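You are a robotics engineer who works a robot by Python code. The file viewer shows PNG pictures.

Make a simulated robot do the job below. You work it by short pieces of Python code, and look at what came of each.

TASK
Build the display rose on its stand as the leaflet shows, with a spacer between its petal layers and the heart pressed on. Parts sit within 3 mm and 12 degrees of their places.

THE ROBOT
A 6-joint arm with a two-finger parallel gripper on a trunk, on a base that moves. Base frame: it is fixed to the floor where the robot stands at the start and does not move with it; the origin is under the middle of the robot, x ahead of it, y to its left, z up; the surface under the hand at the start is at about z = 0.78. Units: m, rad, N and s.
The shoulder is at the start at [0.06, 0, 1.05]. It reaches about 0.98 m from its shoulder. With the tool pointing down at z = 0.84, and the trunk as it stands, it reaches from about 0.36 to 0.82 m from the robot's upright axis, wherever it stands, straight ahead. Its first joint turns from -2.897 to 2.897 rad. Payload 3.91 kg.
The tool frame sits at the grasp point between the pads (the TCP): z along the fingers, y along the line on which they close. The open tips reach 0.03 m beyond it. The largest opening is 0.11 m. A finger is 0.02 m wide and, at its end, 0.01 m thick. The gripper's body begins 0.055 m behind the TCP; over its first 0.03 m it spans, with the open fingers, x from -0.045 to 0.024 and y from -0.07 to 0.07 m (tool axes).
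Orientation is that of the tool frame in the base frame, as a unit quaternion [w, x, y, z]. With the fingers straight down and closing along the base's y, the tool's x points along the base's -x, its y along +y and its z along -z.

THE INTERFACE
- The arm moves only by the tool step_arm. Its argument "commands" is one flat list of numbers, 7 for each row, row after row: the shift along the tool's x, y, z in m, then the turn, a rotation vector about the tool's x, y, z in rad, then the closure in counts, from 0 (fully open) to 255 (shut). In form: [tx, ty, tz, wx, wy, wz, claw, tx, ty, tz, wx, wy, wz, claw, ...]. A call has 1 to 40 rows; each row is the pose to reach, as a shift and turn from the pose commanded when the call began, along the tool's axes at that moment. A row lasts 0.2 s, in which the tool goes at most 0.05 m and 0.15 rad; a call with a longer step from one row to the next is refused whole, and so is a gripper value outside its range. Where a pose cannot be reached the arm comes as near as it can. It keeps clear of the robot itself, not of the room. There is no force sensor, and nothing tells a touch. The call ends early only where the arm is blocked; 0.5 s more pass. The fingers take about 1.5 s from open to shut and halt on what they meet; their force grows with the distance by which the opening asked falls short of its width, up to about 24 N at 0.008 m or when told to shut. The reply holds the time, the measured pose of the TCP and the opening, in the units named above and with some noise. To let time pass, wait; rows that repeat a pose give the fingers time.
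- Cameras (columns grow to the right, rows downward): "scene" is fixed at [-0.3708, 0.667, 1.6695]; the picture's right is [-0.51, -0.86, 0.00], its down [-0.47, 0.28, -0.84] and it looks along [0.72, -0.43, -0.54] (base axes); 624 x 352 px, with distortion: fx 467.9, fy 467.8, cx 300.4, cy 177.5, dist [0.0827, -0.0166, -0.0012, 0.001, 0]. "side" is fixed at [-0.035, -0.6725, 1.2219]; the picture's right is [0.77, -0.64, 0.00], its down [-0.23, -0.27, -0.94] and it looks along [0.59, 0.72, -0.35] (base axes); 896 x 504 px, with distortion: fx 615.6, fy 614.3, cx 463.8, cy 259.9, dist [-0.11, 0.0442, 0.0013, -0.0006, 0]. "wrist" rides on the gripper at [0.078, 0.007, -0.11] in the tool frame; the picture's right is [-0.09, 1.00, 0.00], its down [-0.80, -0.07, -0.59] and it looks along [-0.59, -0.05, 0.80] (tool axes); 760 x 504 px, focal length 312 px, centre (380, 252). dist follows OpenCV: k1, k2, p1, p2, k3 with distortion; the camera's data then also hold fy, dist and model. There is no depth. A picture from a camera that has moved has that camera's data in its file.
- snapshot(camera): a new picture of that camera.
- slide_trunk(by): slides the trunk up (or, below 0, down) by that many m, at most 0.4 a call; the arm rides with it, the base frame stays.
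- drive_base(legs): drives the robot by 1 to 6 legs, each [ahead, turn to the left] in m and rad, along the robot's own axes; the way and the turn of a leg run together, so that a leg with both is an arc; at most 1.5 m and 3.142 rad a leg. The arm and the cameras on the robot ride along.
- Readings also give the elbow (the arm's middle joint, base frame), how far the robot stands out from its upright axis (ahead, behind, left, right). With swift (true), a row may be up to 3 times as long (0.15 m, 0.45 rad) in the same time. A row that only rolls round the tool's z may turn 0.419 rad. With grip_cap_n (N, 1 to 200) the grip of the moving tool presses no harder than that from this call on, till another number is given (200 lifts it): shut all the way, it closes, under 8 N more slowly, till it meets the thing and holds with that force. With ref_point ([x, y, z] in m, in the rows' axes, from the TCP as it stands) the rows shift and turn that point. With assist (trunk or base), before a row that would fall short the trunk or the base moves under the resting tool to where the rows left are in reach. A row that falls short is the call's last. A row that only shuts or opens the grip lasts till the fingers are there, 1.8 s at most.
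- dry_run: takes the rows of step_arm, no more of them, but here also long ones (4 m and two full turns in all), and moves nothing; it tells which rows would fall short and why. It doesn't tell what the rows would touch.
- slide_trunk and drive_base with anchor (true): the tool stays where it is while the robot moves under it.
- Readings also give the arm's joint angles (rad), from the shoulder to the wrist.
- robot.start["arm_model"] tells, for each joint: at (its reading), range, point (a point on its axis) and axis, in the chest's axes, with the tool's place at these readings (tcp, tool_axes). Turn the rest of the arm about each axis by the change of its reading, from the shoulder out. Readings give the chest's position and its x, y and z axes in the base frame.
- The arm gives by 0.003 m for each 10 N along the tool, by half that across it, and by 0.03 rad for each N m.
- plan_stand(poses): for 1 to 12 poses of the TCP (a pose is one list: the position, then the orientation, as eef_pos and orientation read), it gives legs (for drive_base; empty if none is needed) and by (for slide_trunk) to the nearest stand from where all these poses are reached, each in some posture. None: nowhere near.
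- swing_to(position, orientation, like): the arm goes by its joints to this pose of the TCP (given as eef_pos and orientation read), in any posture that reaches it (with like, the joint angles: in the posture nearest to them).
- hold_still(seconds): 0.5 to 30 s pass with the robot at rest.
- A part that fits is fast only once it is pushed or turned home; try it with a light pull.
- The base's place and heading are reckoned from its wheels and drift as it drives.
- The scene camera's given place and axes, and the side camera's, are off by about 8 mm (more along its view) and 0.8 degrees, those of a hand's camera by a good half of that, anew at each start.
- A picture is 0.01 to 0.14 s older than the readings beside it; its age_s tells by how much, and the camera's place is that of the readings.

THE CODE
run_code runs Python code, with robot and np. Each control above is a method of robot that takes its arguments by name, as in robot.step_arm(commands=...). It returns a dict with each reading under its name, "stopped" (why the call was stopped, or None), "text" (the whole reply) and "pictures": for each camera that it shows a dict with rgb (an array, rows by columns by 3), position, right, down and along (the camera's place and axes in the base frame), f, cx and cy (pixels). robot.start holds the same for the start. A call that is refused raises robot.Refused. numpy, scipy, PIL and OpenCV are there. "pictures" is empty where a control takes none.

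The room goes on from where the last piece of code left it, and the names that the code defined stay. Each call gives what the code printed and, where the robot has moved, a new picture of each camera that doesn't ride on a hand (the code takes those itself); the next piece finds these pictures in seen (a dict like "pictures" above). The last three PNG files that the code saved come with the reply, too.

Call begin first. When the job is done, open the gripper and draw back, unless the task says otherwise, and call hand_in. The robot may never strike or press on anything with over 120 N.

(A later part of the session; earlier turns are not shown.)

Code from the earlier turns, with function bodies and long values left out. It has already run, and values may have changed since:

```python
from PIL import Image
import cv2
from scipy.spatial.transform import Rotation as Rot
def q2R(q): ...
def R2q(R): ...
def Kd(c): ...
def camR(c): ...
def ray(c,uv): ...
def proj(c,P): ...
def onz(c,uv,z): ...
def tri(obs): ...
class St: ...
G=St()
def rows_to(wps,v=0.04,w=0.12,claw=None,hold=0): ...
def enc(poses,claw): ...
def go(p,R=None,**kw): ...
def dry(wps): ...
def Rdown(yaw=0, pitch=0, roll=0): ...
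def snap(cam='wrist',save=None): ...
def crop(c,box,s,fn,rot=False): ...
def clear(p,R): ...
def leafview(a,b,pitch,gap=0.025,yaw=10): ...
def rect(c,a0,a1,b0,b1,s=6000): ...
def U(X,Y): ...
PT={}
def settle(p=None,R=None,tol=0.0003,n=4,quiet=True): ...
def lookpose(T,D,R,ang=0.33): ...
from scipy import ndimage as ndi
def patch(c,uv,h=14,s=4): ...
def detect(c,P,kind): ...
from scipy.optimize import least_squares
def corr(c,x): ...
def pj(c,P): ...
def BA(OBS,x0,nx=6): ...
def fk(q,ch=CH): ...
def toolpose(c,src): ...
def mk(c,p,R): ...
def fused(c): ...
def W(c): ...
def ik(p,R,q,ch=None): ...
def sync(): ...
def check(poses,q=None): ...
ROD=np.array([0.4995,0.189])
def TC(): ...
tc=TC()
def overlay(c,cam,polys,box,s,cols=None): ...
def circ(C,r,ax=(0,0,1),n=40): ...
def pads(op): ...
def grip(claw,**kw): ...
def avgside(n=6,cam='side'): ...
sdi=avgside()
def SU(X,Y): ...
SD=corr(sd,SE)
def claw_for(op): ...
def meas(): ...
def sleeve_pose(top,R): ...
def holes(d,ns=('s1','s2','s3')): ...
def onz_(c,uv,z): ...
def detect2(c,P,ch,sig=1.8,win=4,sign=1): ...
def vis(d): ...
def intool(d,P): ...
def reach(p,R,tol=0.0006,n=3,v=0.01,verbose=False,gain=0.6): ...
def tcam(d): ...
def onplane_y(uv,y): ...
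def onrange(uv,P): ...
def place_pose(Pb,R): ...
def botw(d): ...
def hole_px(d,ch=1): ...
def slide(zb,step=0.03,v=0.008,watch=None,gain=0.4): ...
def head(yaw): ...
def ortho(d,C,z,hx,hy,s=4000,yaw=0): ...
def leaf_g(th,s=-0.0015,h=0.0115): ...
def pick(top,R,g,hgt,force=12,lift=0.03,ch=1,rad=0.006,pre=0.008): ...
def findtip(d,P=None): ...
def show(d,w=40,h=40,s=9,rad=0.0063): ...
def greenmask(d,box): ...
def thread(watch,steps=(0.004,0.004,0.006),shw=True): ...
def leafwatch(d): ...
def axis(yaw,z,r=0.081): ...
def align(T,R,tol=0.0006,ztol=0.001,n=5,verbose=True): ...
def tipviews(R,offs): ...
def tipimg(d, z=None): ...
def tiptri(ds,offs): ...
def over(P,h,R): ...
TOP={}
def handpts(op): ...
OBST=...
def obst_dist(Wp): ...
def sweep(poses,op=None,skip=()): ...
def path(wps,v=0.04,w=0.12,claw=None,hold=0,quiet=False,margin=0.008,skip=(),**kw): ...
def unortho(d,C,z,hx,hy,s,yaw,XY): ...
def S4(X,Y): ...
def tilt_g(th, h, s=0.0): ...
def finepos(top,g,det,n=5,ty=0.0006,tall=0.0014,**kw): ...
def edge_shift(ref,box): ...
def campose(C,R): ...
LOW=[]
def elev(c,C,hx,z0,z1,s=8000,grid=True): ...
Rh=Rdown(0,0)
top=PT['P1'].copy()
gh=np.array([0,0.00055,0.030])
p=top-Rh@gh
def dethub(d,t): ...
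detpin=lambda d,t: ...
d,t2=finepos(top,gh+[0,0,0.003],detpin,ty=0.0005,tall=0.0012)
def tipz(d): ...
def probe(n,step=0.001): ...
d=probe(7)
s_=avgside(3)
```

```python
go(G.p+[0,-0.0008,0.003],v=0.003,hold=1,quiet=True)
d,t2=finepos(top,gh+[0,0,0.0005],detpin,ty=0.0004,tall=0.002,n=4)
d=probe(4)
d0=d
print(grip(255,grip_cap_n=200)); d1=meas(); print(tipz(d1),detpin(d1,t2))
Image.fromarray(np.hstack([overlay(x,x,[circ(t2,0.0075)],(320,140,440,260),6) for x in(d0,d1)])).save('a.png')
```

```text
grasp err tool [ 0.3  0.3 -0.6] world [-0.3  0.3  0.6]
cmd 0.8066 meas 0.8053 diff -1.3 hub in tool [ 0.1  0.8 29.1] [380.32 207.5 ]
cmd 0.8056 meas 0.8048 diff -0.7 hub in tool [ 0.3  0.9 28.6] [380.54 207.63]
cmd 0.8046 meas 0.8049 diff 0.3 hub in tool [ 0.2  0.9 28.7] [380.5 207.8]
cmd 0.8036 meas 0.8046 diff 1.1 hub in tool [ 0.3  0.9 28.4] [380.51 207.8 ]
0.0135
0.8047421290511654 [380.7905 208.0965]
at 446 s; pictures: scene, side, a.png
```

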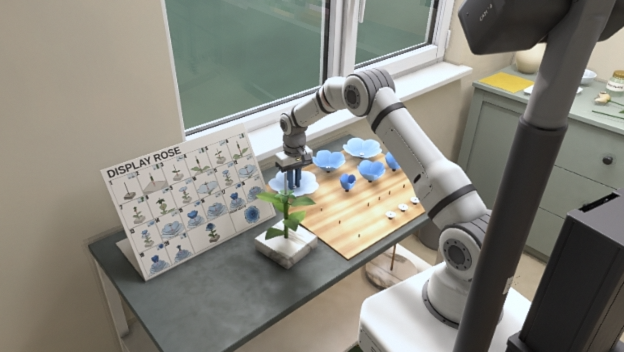

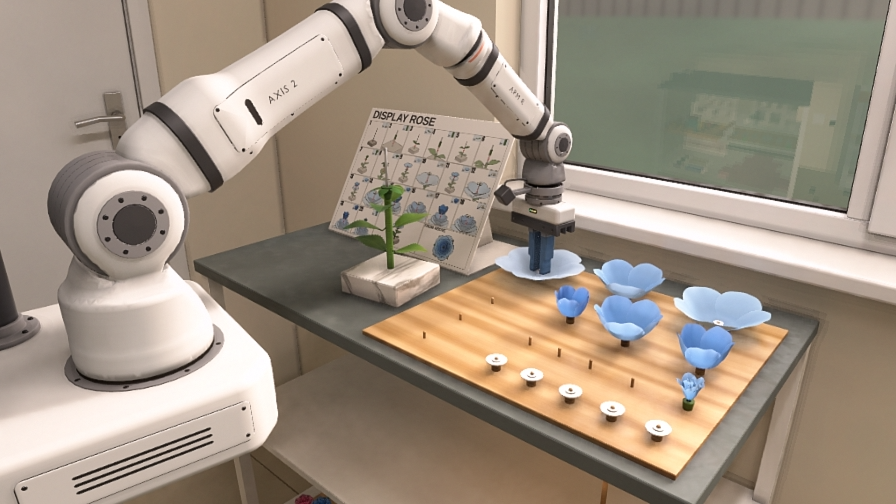

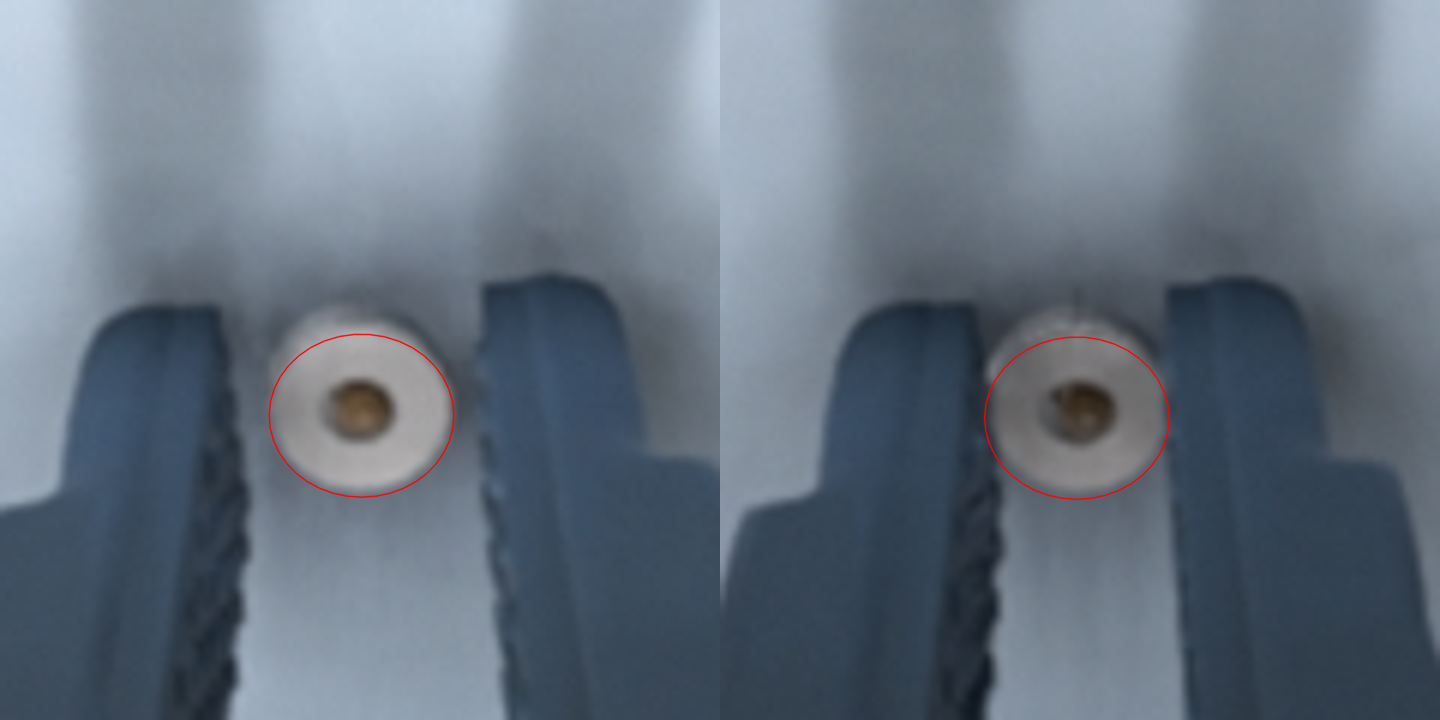

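```python
go(G.p+[0,0,0.0055],v=0.002,hold=1,quiet=True); d2=meas(); print(tipz(d2),G.last['opening'])
r=robot.hold_still(seconds=8); d3=meas(); print(r['opening'])
w=edge_shift(d2,(364,190,396,226)); print(w(d1),w(d3))
s_=avgside(3)
Image.fromarray(np.vstack([np.hstack([overlay(x,tc,[],(200,0,560,260),2) for x in(d1,d3)]),np.hstack([overlay(x,SD,[],(485,235,605,295),6) for x in(sdi,s_)])])).save('a.png')
```

```text
0.807031540456005 0.0132
0.0132
(-0.2, 0.7, 0.92) (-0.1, 0.0, 1.0)
at 455 s; pictures: scene, side, a.png
```

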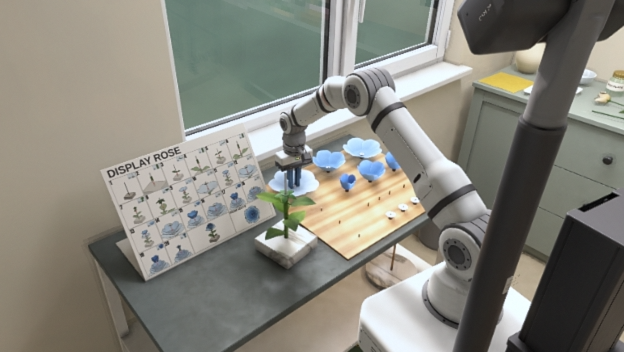

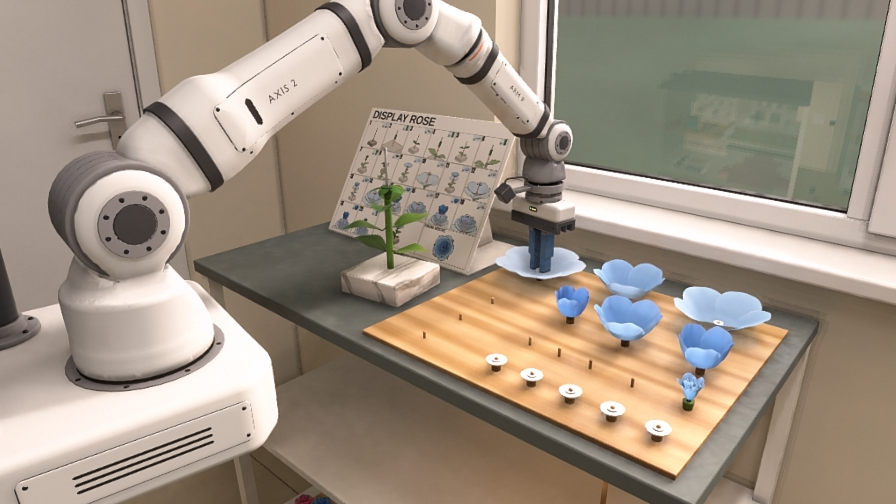

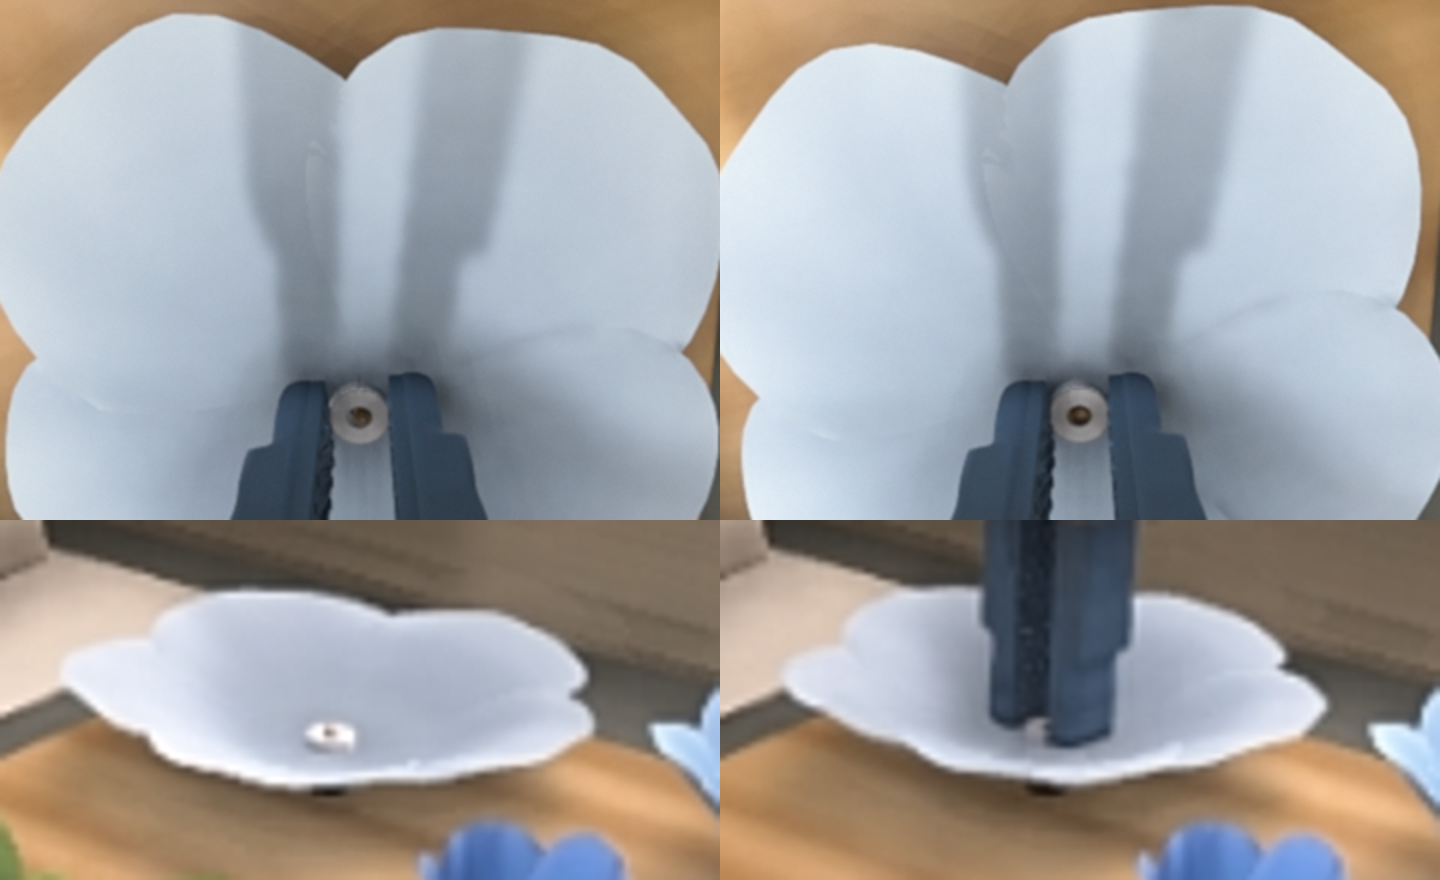

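```python
go(G.p+[0,0,0.012],v=0.003,hold=1,quiet=True); d4=meas(); print(G.last['opening'])
PROF={'P1':([0,20,30,40,50,70,82,95],[2,2.8,5,8,12,18,20.5,21]),
      'P2':([0,20,30,40,50,60,70,85],[2,3.8,7.5,13,19.5,26,32,38]),
      'P3':([0,10,20,30,40,50,58,70],[2,2.5,5.5,12,22,33,40,48]),
      'P4':([0,10,20,30,40,48,60],[2,3,7,16,32,46,62]),
      'P5':([0,10,20,27,32,37,45],[2,3.5,10,22,35,48,66]),
      'P6':([0,10,17,22,25,28,34],[2,4,11,22,33,45,66])}
def hand_mask(op,grow=5):
    m=np.zeros((504,760),np.uint8)
    for s in(-1,1):
        for z0,z1,t in((-0.055,0.004,0.019),(0.0,0.03,0.0105)):
            P=np.array([(x,0.00055+s*(op/2+y),z) for x in(-0.0105,0.0105) for y in(0,t) for z in(z0,z1)])
            cv2.fillConvexPoly(m,cv2.convexHull(pj(tc,P).astype(np.int32)),1)
    cv2.fillPoly(m,[np.array([(0,316),(560,286),(640,280),(760,280),(760,504),(0,504)])],1)
    return cv2.dilate(m,np.ones((2*grow+1,2*grow+1),np.uint8))>0
def blueness(d):
    im=d['rgb'].astype('f4'); return ndi.gaussian_filter((im[...,2]-im[...,0])/(im[...,2]+im[...,0]+20),0.6)
def rim_px(d,seed,op,thr=0.015):
    from skimage import measure
def rim_px(d,seed,op,thr=0.015):
    b=blueness(d); hm=hand_mask(op) if op is not None else np.zeros(b.shape,bool)
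    m=(b>thr)&~hm; m=ndi.binary_opening(m,iterations=1); lab,n=ndi.label(m)
    ids=[lab[int(s[1]),int(s[0])] for s in np.atleast_2d(seed) if 0<=s[1]<504 and 0<=s[0]<760]; m=ndi.binary_fill_holes(np.isin(lab,[i for i in ids if i>0]))
    cs=cv2.findContours(m.astype(np.uint8),cv2.RETR_EXTERNAL,cv2.CHAIN_APPROX_NONE)[0]
    c=np.vstack([x[:,0] for x in cs]); hm2=ndi.binary_dilation(hm,iterations=2)
    c=c[(~hm2[c[:,1],c[:,0]])&(c[:,0]>1)&(c[:,0]<758)&(c[:,1]>1)]
    sm=ndi.gaussian_filter(m.astype('f4'),1.5); gy,gx=np.gradient(sm); g=np.stack([gx[c[:,1],c[:,0]],gy[c[:,1],c[:,0]]],1); g/=np.linalg.norm(g,axis=1)[:,None]+1e-9
    ts=np.linspace(-3,3,25); X=c[:,None,:]+ts[None,:,None]*g[:,None,:]
    vals=ndi.map_coordinates(b,[X[...,1],X[...,0]],order=1); dv=np.gradient(vals,axis=1); dv=np.maximum(dv,0)**2
    t=(dv*ts).sum(1)/(dv.sum(1)+1e-12)
    return c+t[:,None]*g+0.5
def on_profile(d,uv,name,C):
    o=d['position']; V=np.c_[(uv[:,0]-d['cx'])/d['f'],(uv[:,1]-d['cy'])/d['f'],np.ones(len(uv))]@camR(d).T
    z=np.full(len(uv),0.825)
    for i in range(30):
        P=o+V*((z-o[2])/V[:,2])[:,None]; r=np.linalg.norm(P[:,:2]-C[:2],axis=1)*1000
        z=0.5*z+0.5*(0.8+np.interp(r,*PROF[name])/1000)
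    return P
from scipy.spatial import cKDTree
def fit_pose(model,cam,uv,x0,free=(0,1,2),center=None):
    # model: points in the camera's reference frame; x: rotation vector about center, then shift
    x=np.array(x0,float)
    def tf(x): return (model-center)@Rot.from_rotvec(x[:3]).as_matrix().T+center+x[3:]
    tree=cKDTree(uv); nb=tree.query(uv,7)[1]; Nn=np.zeros_like(uv)
    for i in range(len(uv)):
        q=uv[nb[i]]-uv[nb[i]].mean(0); Nn[i]=np.linalg.svd(q)[2][1]
    for lim in(25,15,10,6,4,3,2,2):
        dist,idx=tree.query(pj(cam,tf(x))); k=dist<lim
        def res(y):
            z=x.copy(); z[list(free)]=y; return ((pj(cam,tf(z))[k]-uv[idx[k]])*Nn[idx[k]]).sum(1)
        s=least_squares(res,x[list(free)],loss='soft_l1',f_scale=0.7,x_scale=0.003); x[list(free)]=s.x
    return x,np.sqrt(np.mean(s.fun**2)),k.sum(),tf(x)
seeds=[(380,130),(290,170),(470,170)]
hubw=onz_(d0,detpin(d0,t2),0.8062); hubt=intool(d0,hubw)
M=on_profile(d0,rim_px(d0,seeds,0.0187),'P1',hubw); Mt=(M-d0['tp'])@d0['tR']
for dd in(d1,d2,d3,d4):
    uv=rim_px(dd,seeds,0.0135); x,rms,n,Mf=fit_pose(Mt,tc,uv,[0,0,0 if dd is d1 else -0.12,0,0,0],(0,1,2,3,4),hubt); print(np.degrees(x[:3]).round(1),(x[3:]*1000).round(1),rms,n,len(Mt))
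Image.fromarray(overlay(d4,tc,[q for q in Mf[::12]],(170,0,600,320),3)).save('a.png')
```

```text
0.0132
[ 0.3  0.2 -5.1] [ 0.  -0.2  0. ] 0.4719665895038561 755 779
[  0.2  -0.2 -12.9] [ 0.2 -0.4  0. ] 0.3969798575102522 739 779
[  0.2  -0.2 -13. ] [ 0.2 -0.5  0. ] 0.383664413863391 738 779
[  0.2   0.  -13. ] [ 0.2 -0.4  0. ] 0.4531087710847261 738 779
at 456 s; pictures: scene, side, a.png
```

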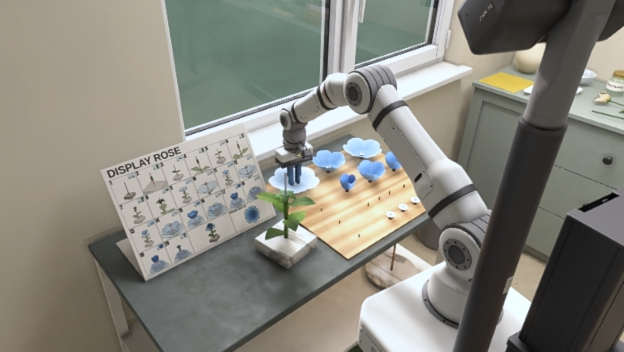

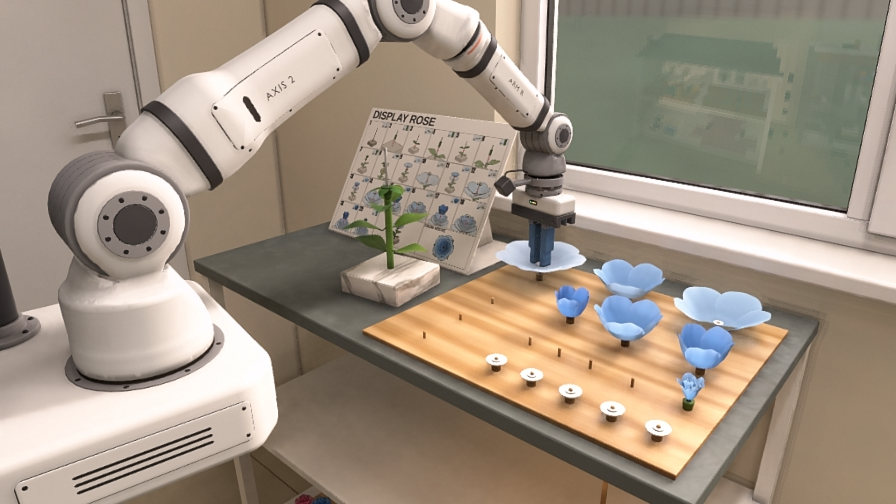

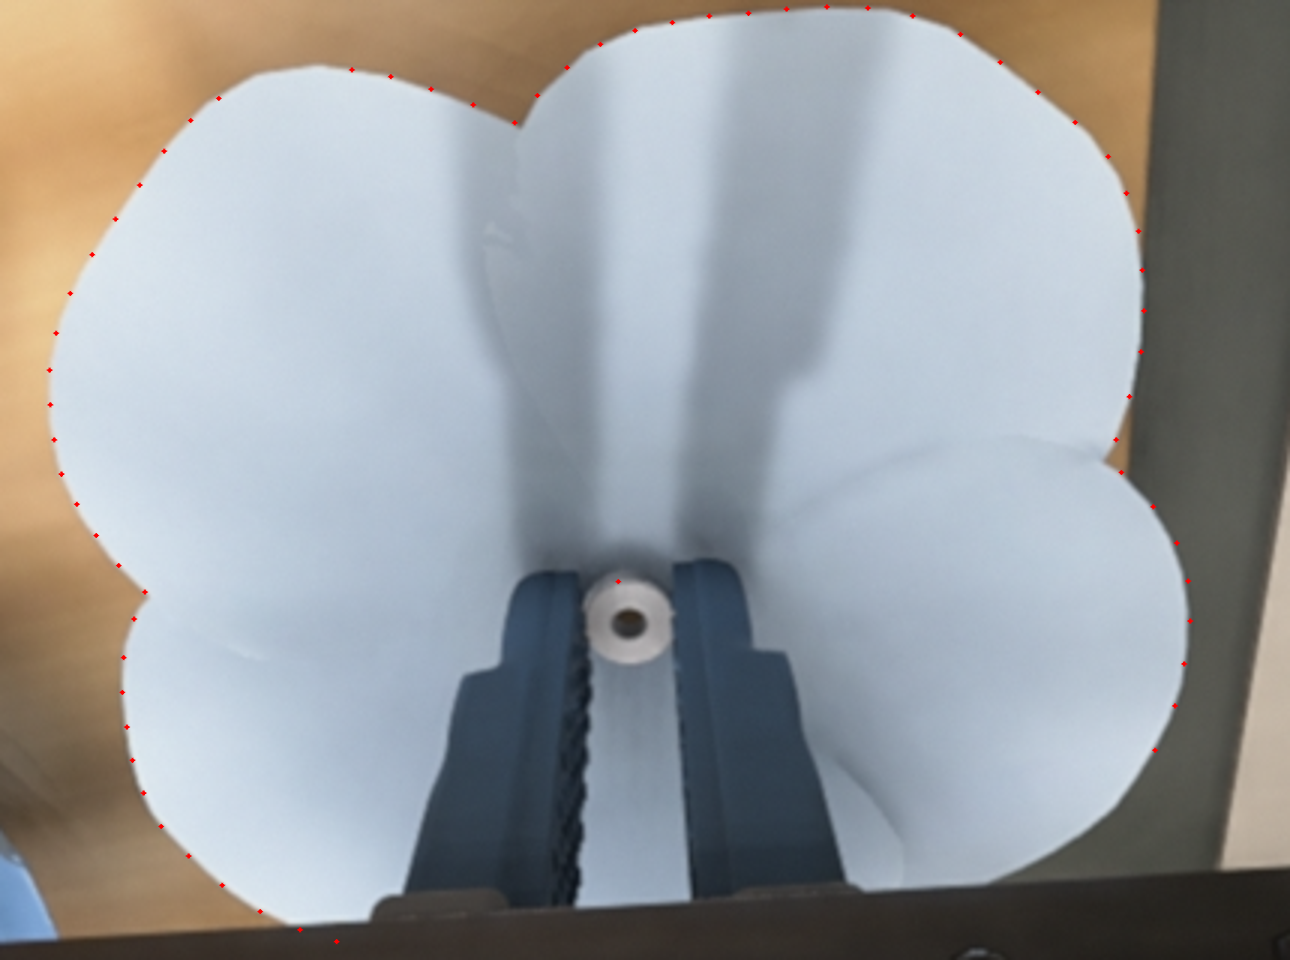

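```python
# full rim model of each layer in its own frame (x = the board's -80.4 heading), origin at hub top
def part_model(n,seed_r=0.02):
    d=TOP[n]; C=PT[n].copy(); C[2]=0.8062
    uv=rim_px(d,[pj(d,C+head(a)*seed_r) for a in(0,120,240)],0.11,thr=0.015); P=on_profile(d,uv,n,C)-C
    r=np.linalg.norm(P[:,:2],axis=1); P=P[(r>0.6*OBST[n][1])&(r<1.1*OBST[n][1])]
    return P@Rot.from_euler('z',-80.4,degrees=True).as_matrix()
MODEL={n:part_model(n) for n in('P1','P2','P3','P4','P5','P6')}
def rz(a): return Rot.from_euler('z',a,degrees=True).as_matrix()
def world_pose(d,n,C,yaw0,op,seeds=None,free=(0,1,2),thr=0.015):
    seeds=[pj(d,C+head(a)*0.022) for a in range(0,360,45)] if seeds is None else seeds
    uv=rim_px(d,seeds,op,thr); x,rms,k,Mf=fit_pose(MODEL[n]@rz(yaw0).T+C,d,uv,np.zeros(6),free,C)
    return yaw0+np.degrees(x[2]),np.degrees(x[:2]).round(1),(x[3:]*1000).round(1),round(rms,2),k,Mf
G.top=onrange(detect2(tcam(d4),hubt,2),hubt); G.up=d0['tR'].T@[0,0,1]; G.bot=G.top-G.up*0.006; print(G.top)
print(world_pose(d4,'P1',d4['tp']+d4['tR']@G.top,-67.4,0.0135,seeds)[:5])
G.held=np.vstack([circ(G.top+G.up*0.014,0.083,G.up,24),circ(G.bot,0.02,G.up,8)]); del OBST['P1']; G.skip=set()
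Rp=Rdown(-4.4,0); TL=np.array([0.4991,0.1889,1.033])
path([(G.p+[-0.01,-0.015,0.04],None,0.01),(G.p+[-0.08,-0.03,0.24],None,0.02),(place_pose(TL+[0,0,0.04],Rp),Rp,0.02)],hold=1,skip=('board',))
G.skip={'rod'}
go(place_pose(TL+[0,0,0.015],Rp),Rp,v=0.01,hold=1,quiet=True)
d=align(TL+[0,0,0.008],Rp,tol=0.001,n=2,verbose=False)
d=align(TL+[0,0,0.003],Rp,n=3)
print(world_pose(d,'P1',d['tp']+d['tR']@G.top,-71.8,0.0135,seeds)[:5])
Image.fromarray(show(d,w=25,h=25,s=14,rad=0.0028)).save('a.png')
```

```text
[0.0003 0.0006 0.0284]
(np.float64(-63.443509037403636), array([-0.2, -4.8]), array([0., 0., 0.]), np.float64(0.91), np.int64(216))
at [0.4994 0.1882 1.1074] err mm [ 2.2 -1.8 -0. ] rot [0.002 0.006 0.003] open 0.0132 t 462.3
  off [ 0.6 -0.9 -3.9] [-3. -5. -3.]
  off [-0.1  0.7 -0.1] [-3. -5. -2.]
  off [-0.5  0.5  0.2] [-3. -6. -2.]
  off [ 0.3 -0.5 -0.1] [-3. -5. -2.]
(np.float64(-68.31387456491446), array([-0.6, -4.7]), array([0., 0., 0.]), np.float64(0.81), np.int64(217))
at 467 s; pictures: scene, side, a.png
```

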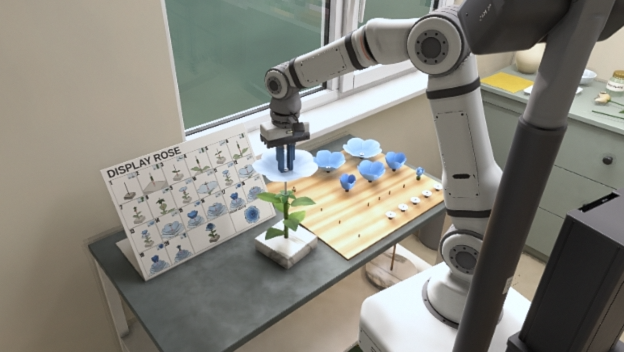

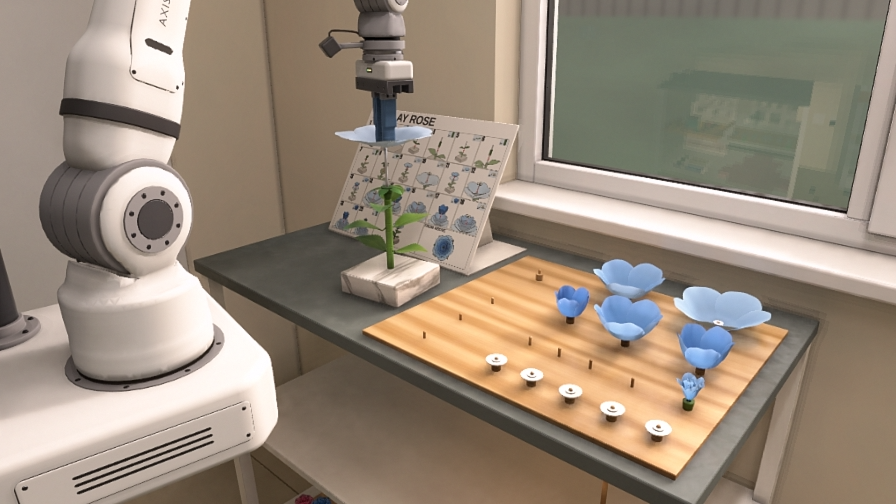

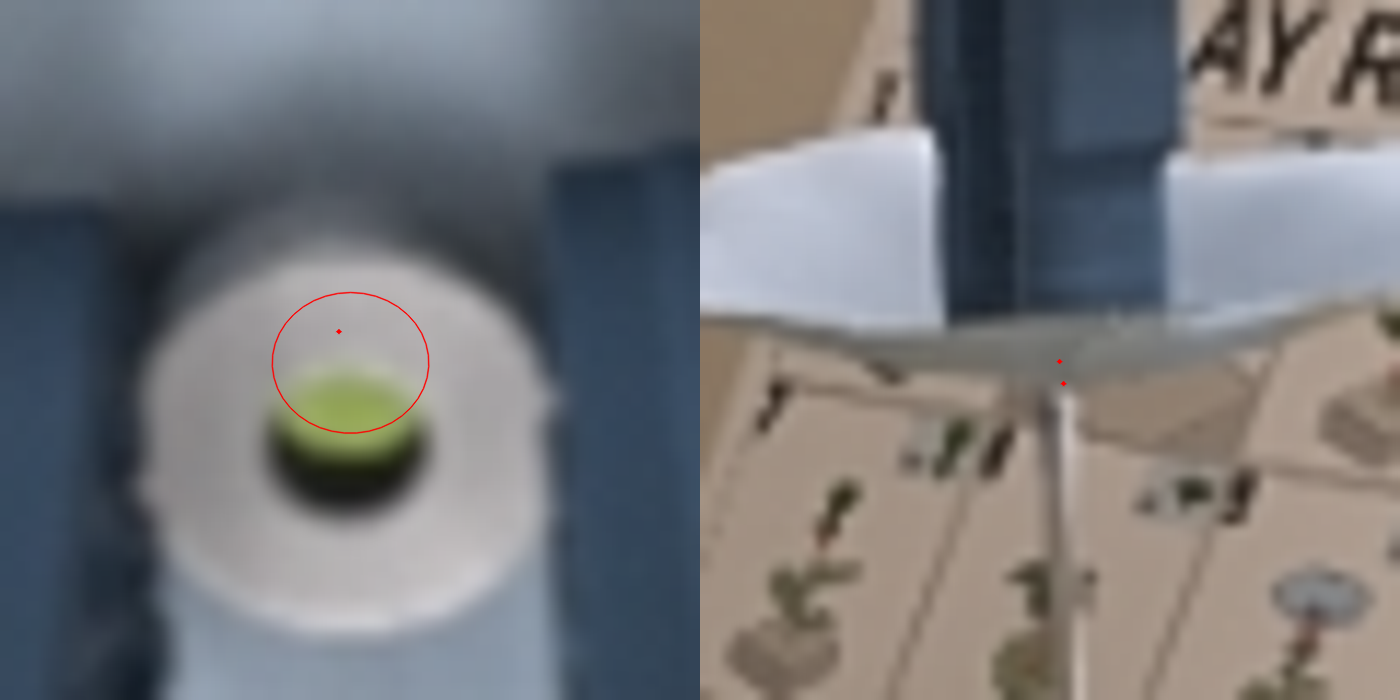

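```python
def rimwatch(Mt,center,op,seeds,x0):
    st={'x':np.array(x0,float)}
    def w(d):
        x,rms,n,_=fit_pose(Mt,tc,rim_px(d,seeds,op),st['x'],(0,1,2,3,4),center); st['x']=x
        return np.degrees(x[:3]).round(1).tolist(),(x[3:5]*1000).round(1).tolist(),round(float(rms),2),int(n)
    return w
w1=rimwatch(Mt,hubt,0.0135,seeds,[0,0,-0.226,0,0,0])
d=thread(w1,steps=(0.003,0.002,0.002))
```

```text
([0.4, 0.0, -13.1], [0.3, -0.2], 0.58, 726)
[-0.3  0.2 -0.2] ([0.4, 0.0, -13.1], [0.3, -0.2], 0.56, 726) 0.0132
[-0.1  0.5 -1.9] ([0.2, 1.2, -13.2], [0.3, -0.2], 0.57, 727) 0.0132
[-0.3  0.2 -3.9] ([-0.0, 1.1, -13.2], [0.3, -0.2], 0.66, 665) 0.0132
at 469 s; pictures: scene, side, a.png
```

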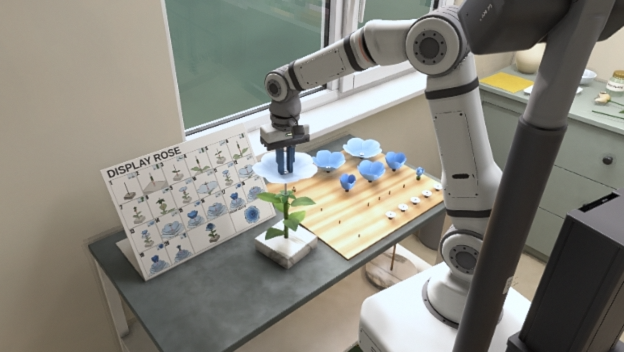

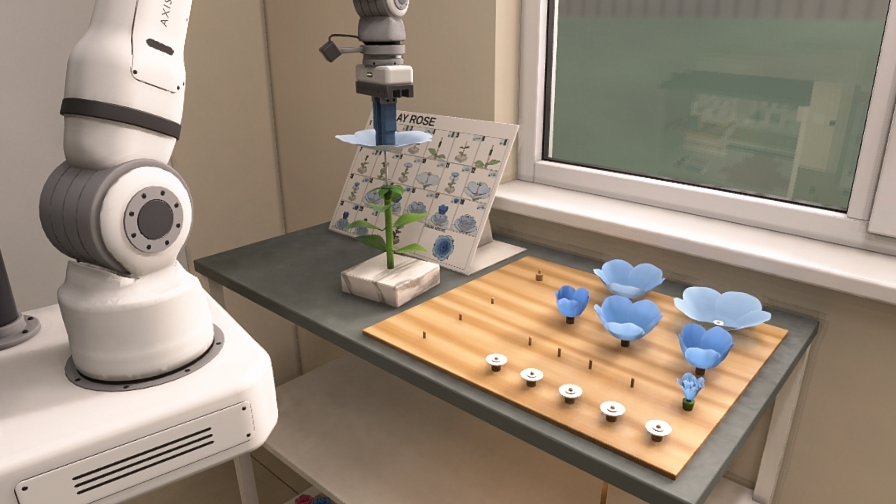

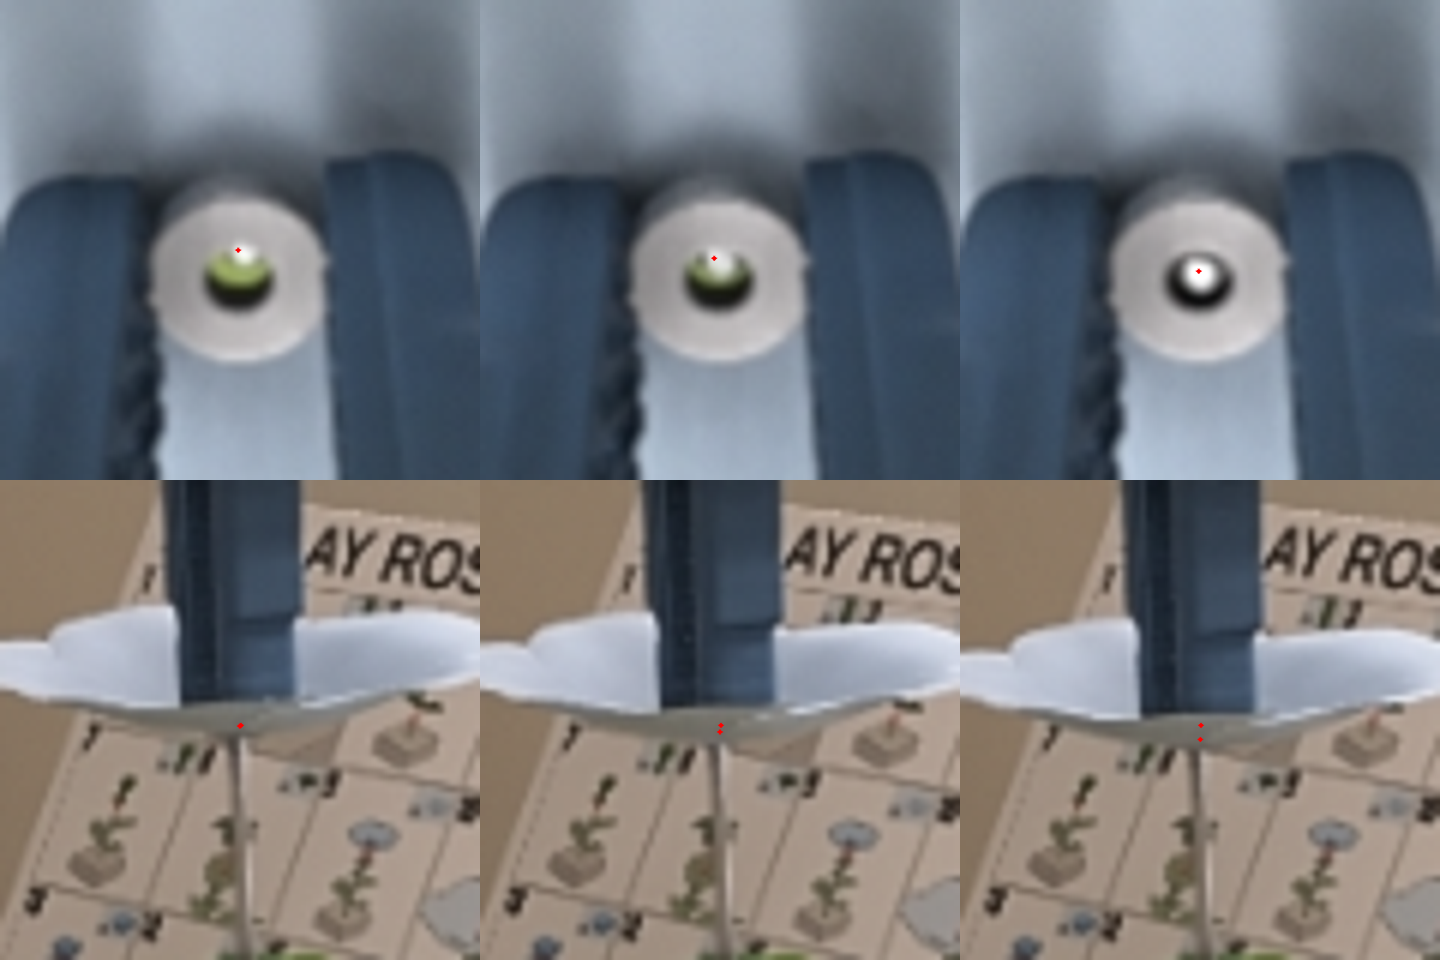

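```python
G.skip={'rod','leaves'}
d=slide(1.004,step=0.013,v=0.004,gain=0.15,watch=w1)
import PIL.ImageDraw as ID
ims=[]
for n in MODEL:
    im=ortho(TOP[n],PT[n],0.8+PROF[n][1][-2]/1000*0.85,0.09,0.09,2700,9.6).copy()
    for q in MODEL[n][::3]: cv2.circle(im,(int(243+q[0]*2700),int(243-q[1]*2700)),1,(255,0,0),-1)
    ims.append(im); print(n,len(MODEL[n]))
Image.fromarray(np.vstack([np.hstack(ims[:3]),np.hstack(ims[3:])])).save('a.png')
def spokes(im,a0,n=5,col=(255,0,0)):
    im=im.copy(); c=im.shape[0]//2
    for k in range(n): cv2.line(im,(c,c),(int(c+c*np.cos(np.radians(a0+72*k))),int(c-c*np.sin(np.radians(a0+72*k)))),col,1)
    return im
Image.fromarray(np.hstack([spokes(ortho(d,botw(d),botw(d)[2]+0.017,0.09,0.09,4000,18.2),36),spokes(ortho(TOP['P1'],PT['P1'],0.817,0.09,0.09,4000,9.6),36)])).save('b.png')
```

```text
z 1.0153 off [0.2 0.6] cmd [-1.4  1.5] 0.0132 ([0.4, 0.6, -13.3], [1.1, -0.2], 0.61, 692)
z 1.0043 off [0.3 1.2] cmd [-1.4  1.4] 0.0132 ([0.4, 0.5, -13.3], [1.1, -0.2], 0.58, 689)
P1 563
P2 593
P3 634
P4 541
P5 406
P6 324
at 471 s; pictures: scene, side, a.png, b.png
```

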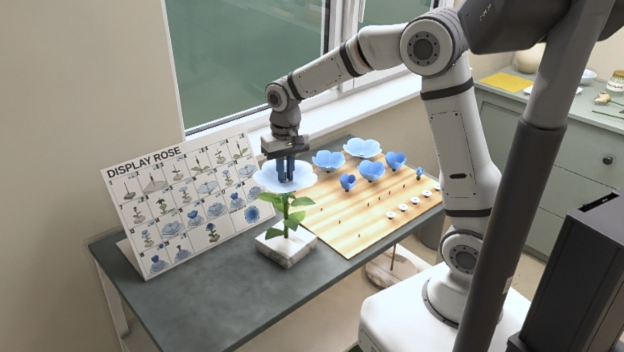

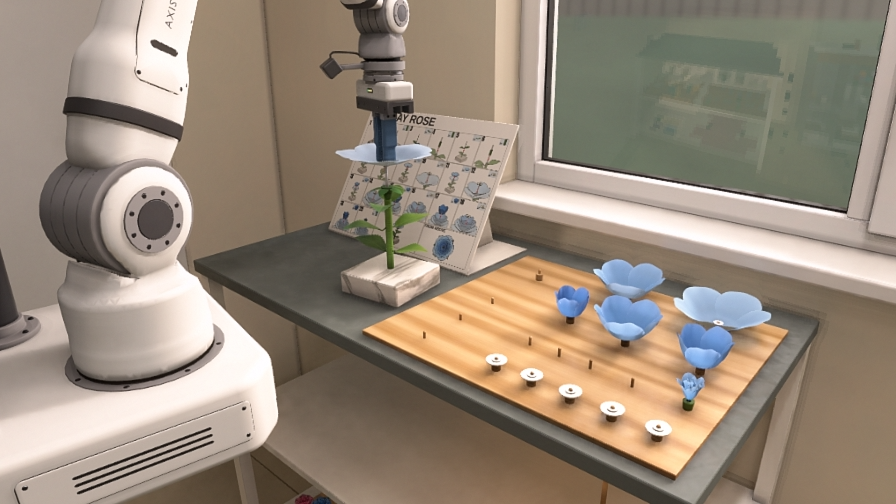

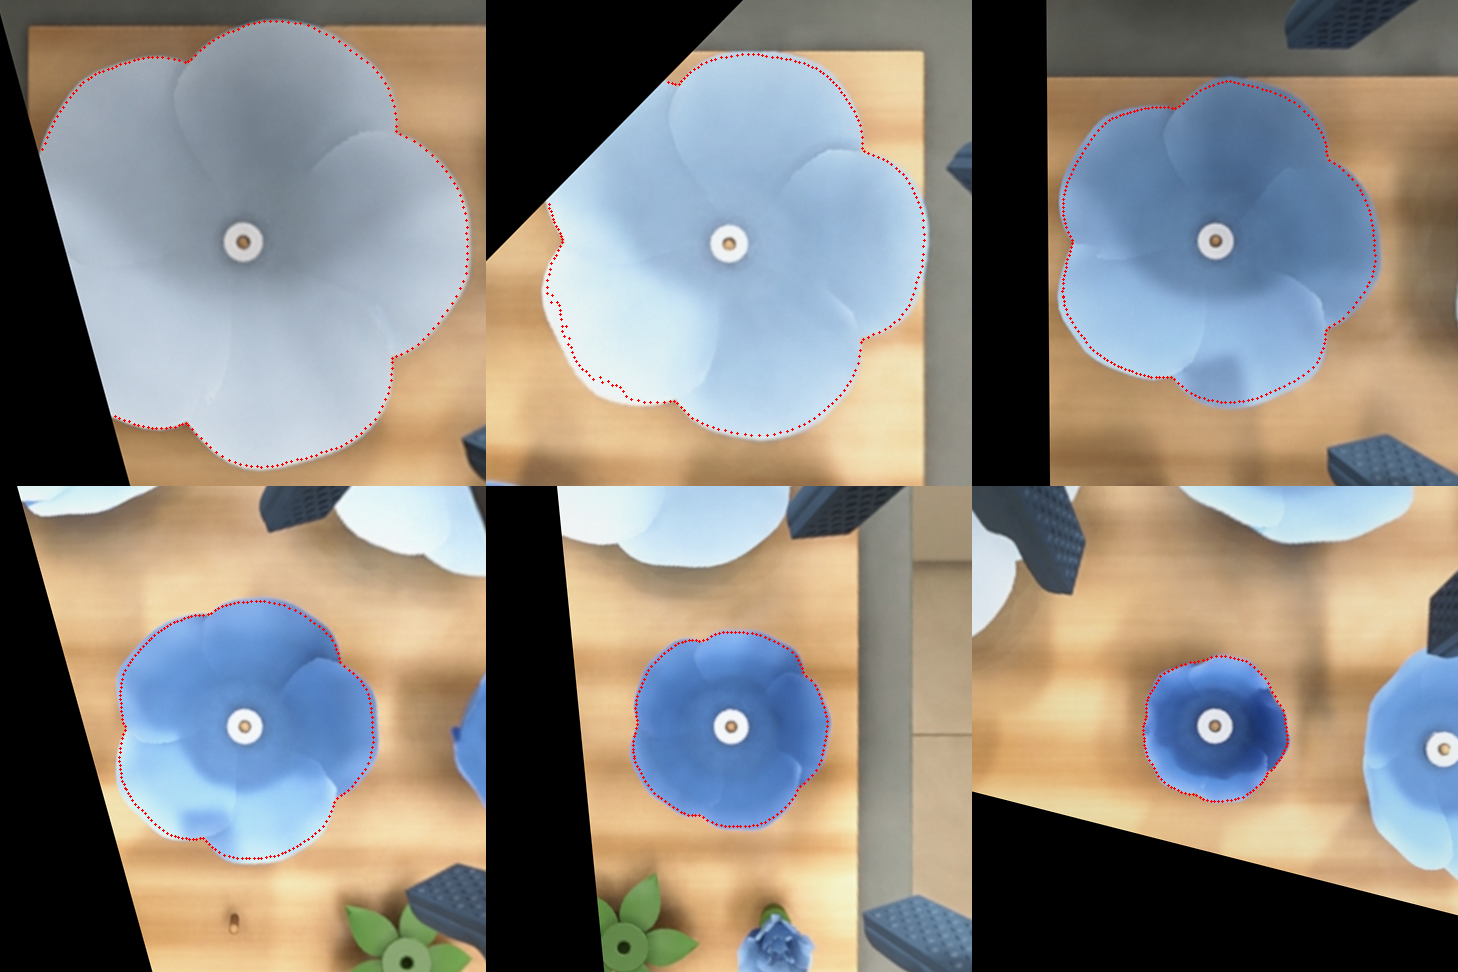

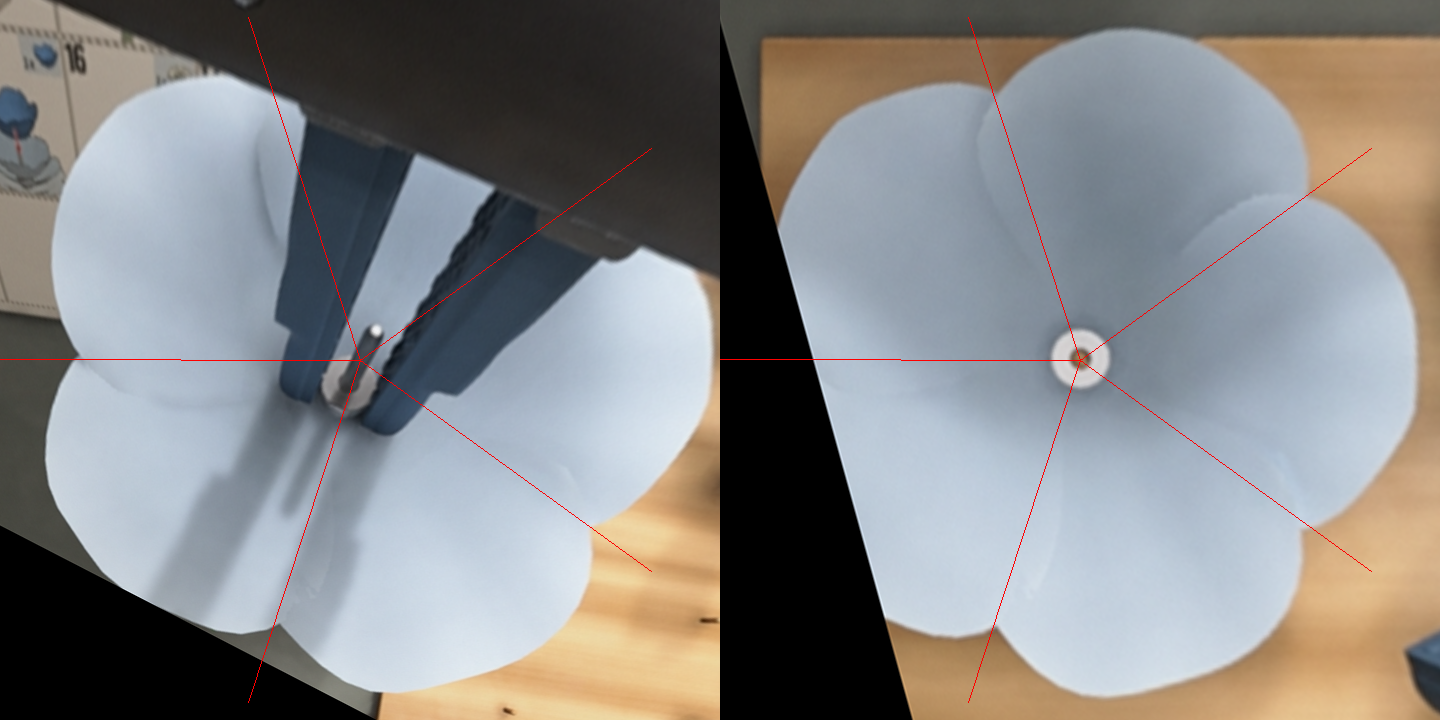

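```python
go(G.p+[0,-0.0004,-0.005],v=0.004,quiet=True)
d=slide(0.971,step=0.015,v=0.004,gain=0.1,watch=w1)
d=slide(0.9665,v=0.002,gain=0,watch=w1)
print(grip(claw_for(0.0185))); G.held=np.zeros((0,3)); dB=meas(); print(w1(dB))
path([(G.p+[0,0,0.02],None,0.005),(G.p+[0,0,0.09],None,0.015)],hold=1,quiet=True)
G.skip=set(); OBST['rose']=(ROD,0.084,0.96,0.989)
def inspect(zs,zplane,a0,half=0.09,h=0.2):
    Rv=Rdown(18.2,-17); pv=over(np.r_[TL[:2],zplane],h,Rv); pv[2]=max(pv[2],1.085)
    go(pv,Rv,hold=1,quiet=True,claw=0); d=meas(); s_=avgside(3)
    im=spokes(ortho(d,TL,zplane,half,half,360/half,18.2),a0)
    Image.fromarray(np.hstack([im,overlay(s_,SD,[np.r_[TL[:2],z] for z in zs],(328,125,448,215),8)])).save('a.png'); return d
d=inspect((0.9655,0.9715),0.983,36,h=0.23)
```

```text
z 0.9848 off [0.2 0.5] cmd [-1.3  0.9] 0.0132 ([0.3, 0.6, -13.5], [1.0, -0.2], 0.57, 696)
z 0.9707 off [-0.3  0.9] cmd [-1.3  0.9] 0.0132 ([0.2, 0.5, -13.4], [1.0, -0.2], 0.57, 682)
z 0.9679 off [ 0.1 -0.5] cmd [-1.3  0.9] 0.0132 ([0.3, 0.4, -13.4], [1.0, -0.2], 0.57, 683)
z 0.9676 off [ 0.3 -0.3] cmd [-1.3  0.9] 0.0132 ([0.4, 0.5, -13.4], [1.0, -0.2], 0.57, 679)
0.0175
([0.2, 0.4, -13.7], [1.1, -0.2], 0.57, 679)
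at 480 s; pictures: scene, side, a.png
```

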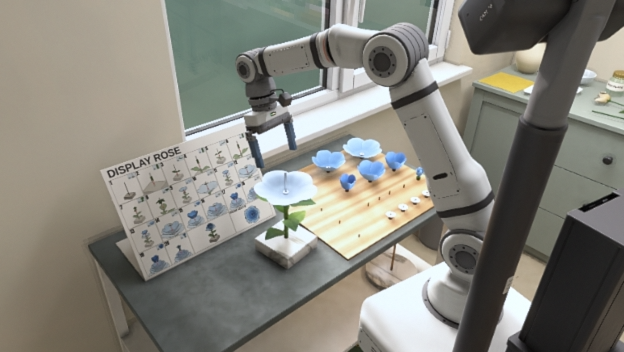

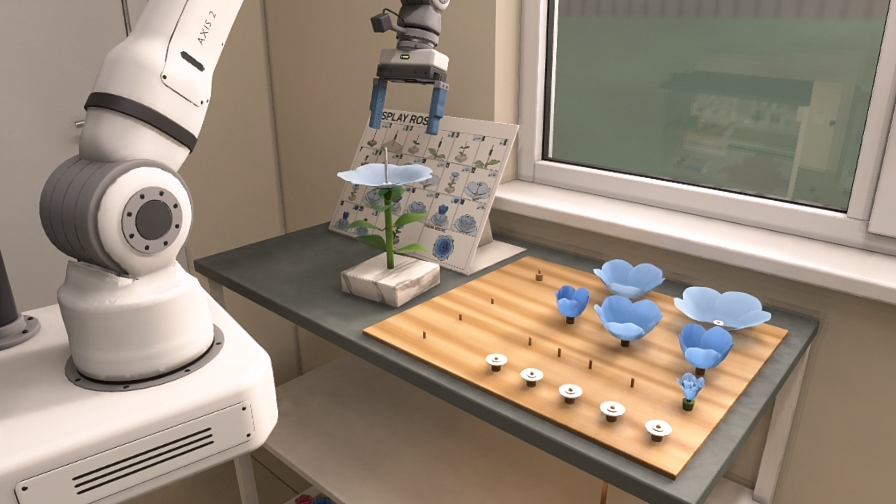

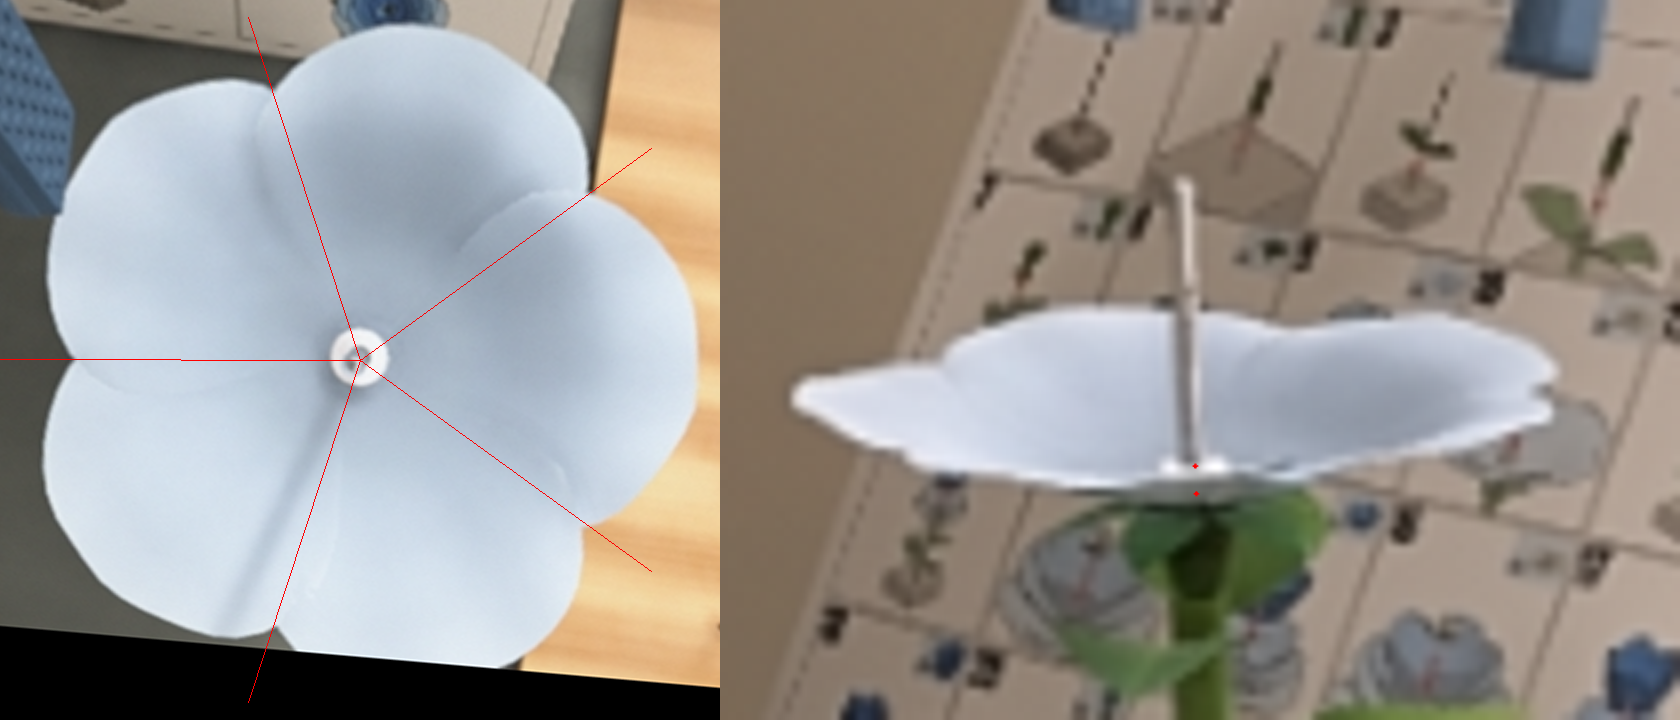

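```python
Image.fromarray(np.vstack([elev(LOW[1],PT[n],0.025,0.785,0.81,16000) for n in('w1','w2','w3')])).save('b.png')
Rh=Rdown(0,0); top=PT['w1'].copy(); top[2]=0.802; p=top-Rh@gh
path([([0.52,0.03,1.09],Rh),([0.45,-0.14,0.92],Rh),(p+[0,0,0.02],Rh,0.02)],claw=claw_for(0.019),hold=2)
d=reach(p+[0,0,0.015],Rh,n=1); print(G.last['opening'])
t2=onz_(d,detpin(d,top),top[2]); print(t2)
Image.fromarray(overlay(d,d,[circ(t2,0.0065),circ(t2-[0,0,0.002],0.014)],(320,130,440,250),7)).save('a.png')
```

```text
view heading -92.6 elev 26.9
view heading -88.8 elev 19.6
view heading -86.9 elev 15.2
at [ 0.4504 -0.143   0.852 ] err mm [ 1.4  0.3 -1.1] rot [0.004 0.01  0.006] open 0.0189 t 483.6
0.0189
[ 0.4514 -0.1431  0.802 ]
at 484 s; pictures: scene, side, b.png, a.png
```

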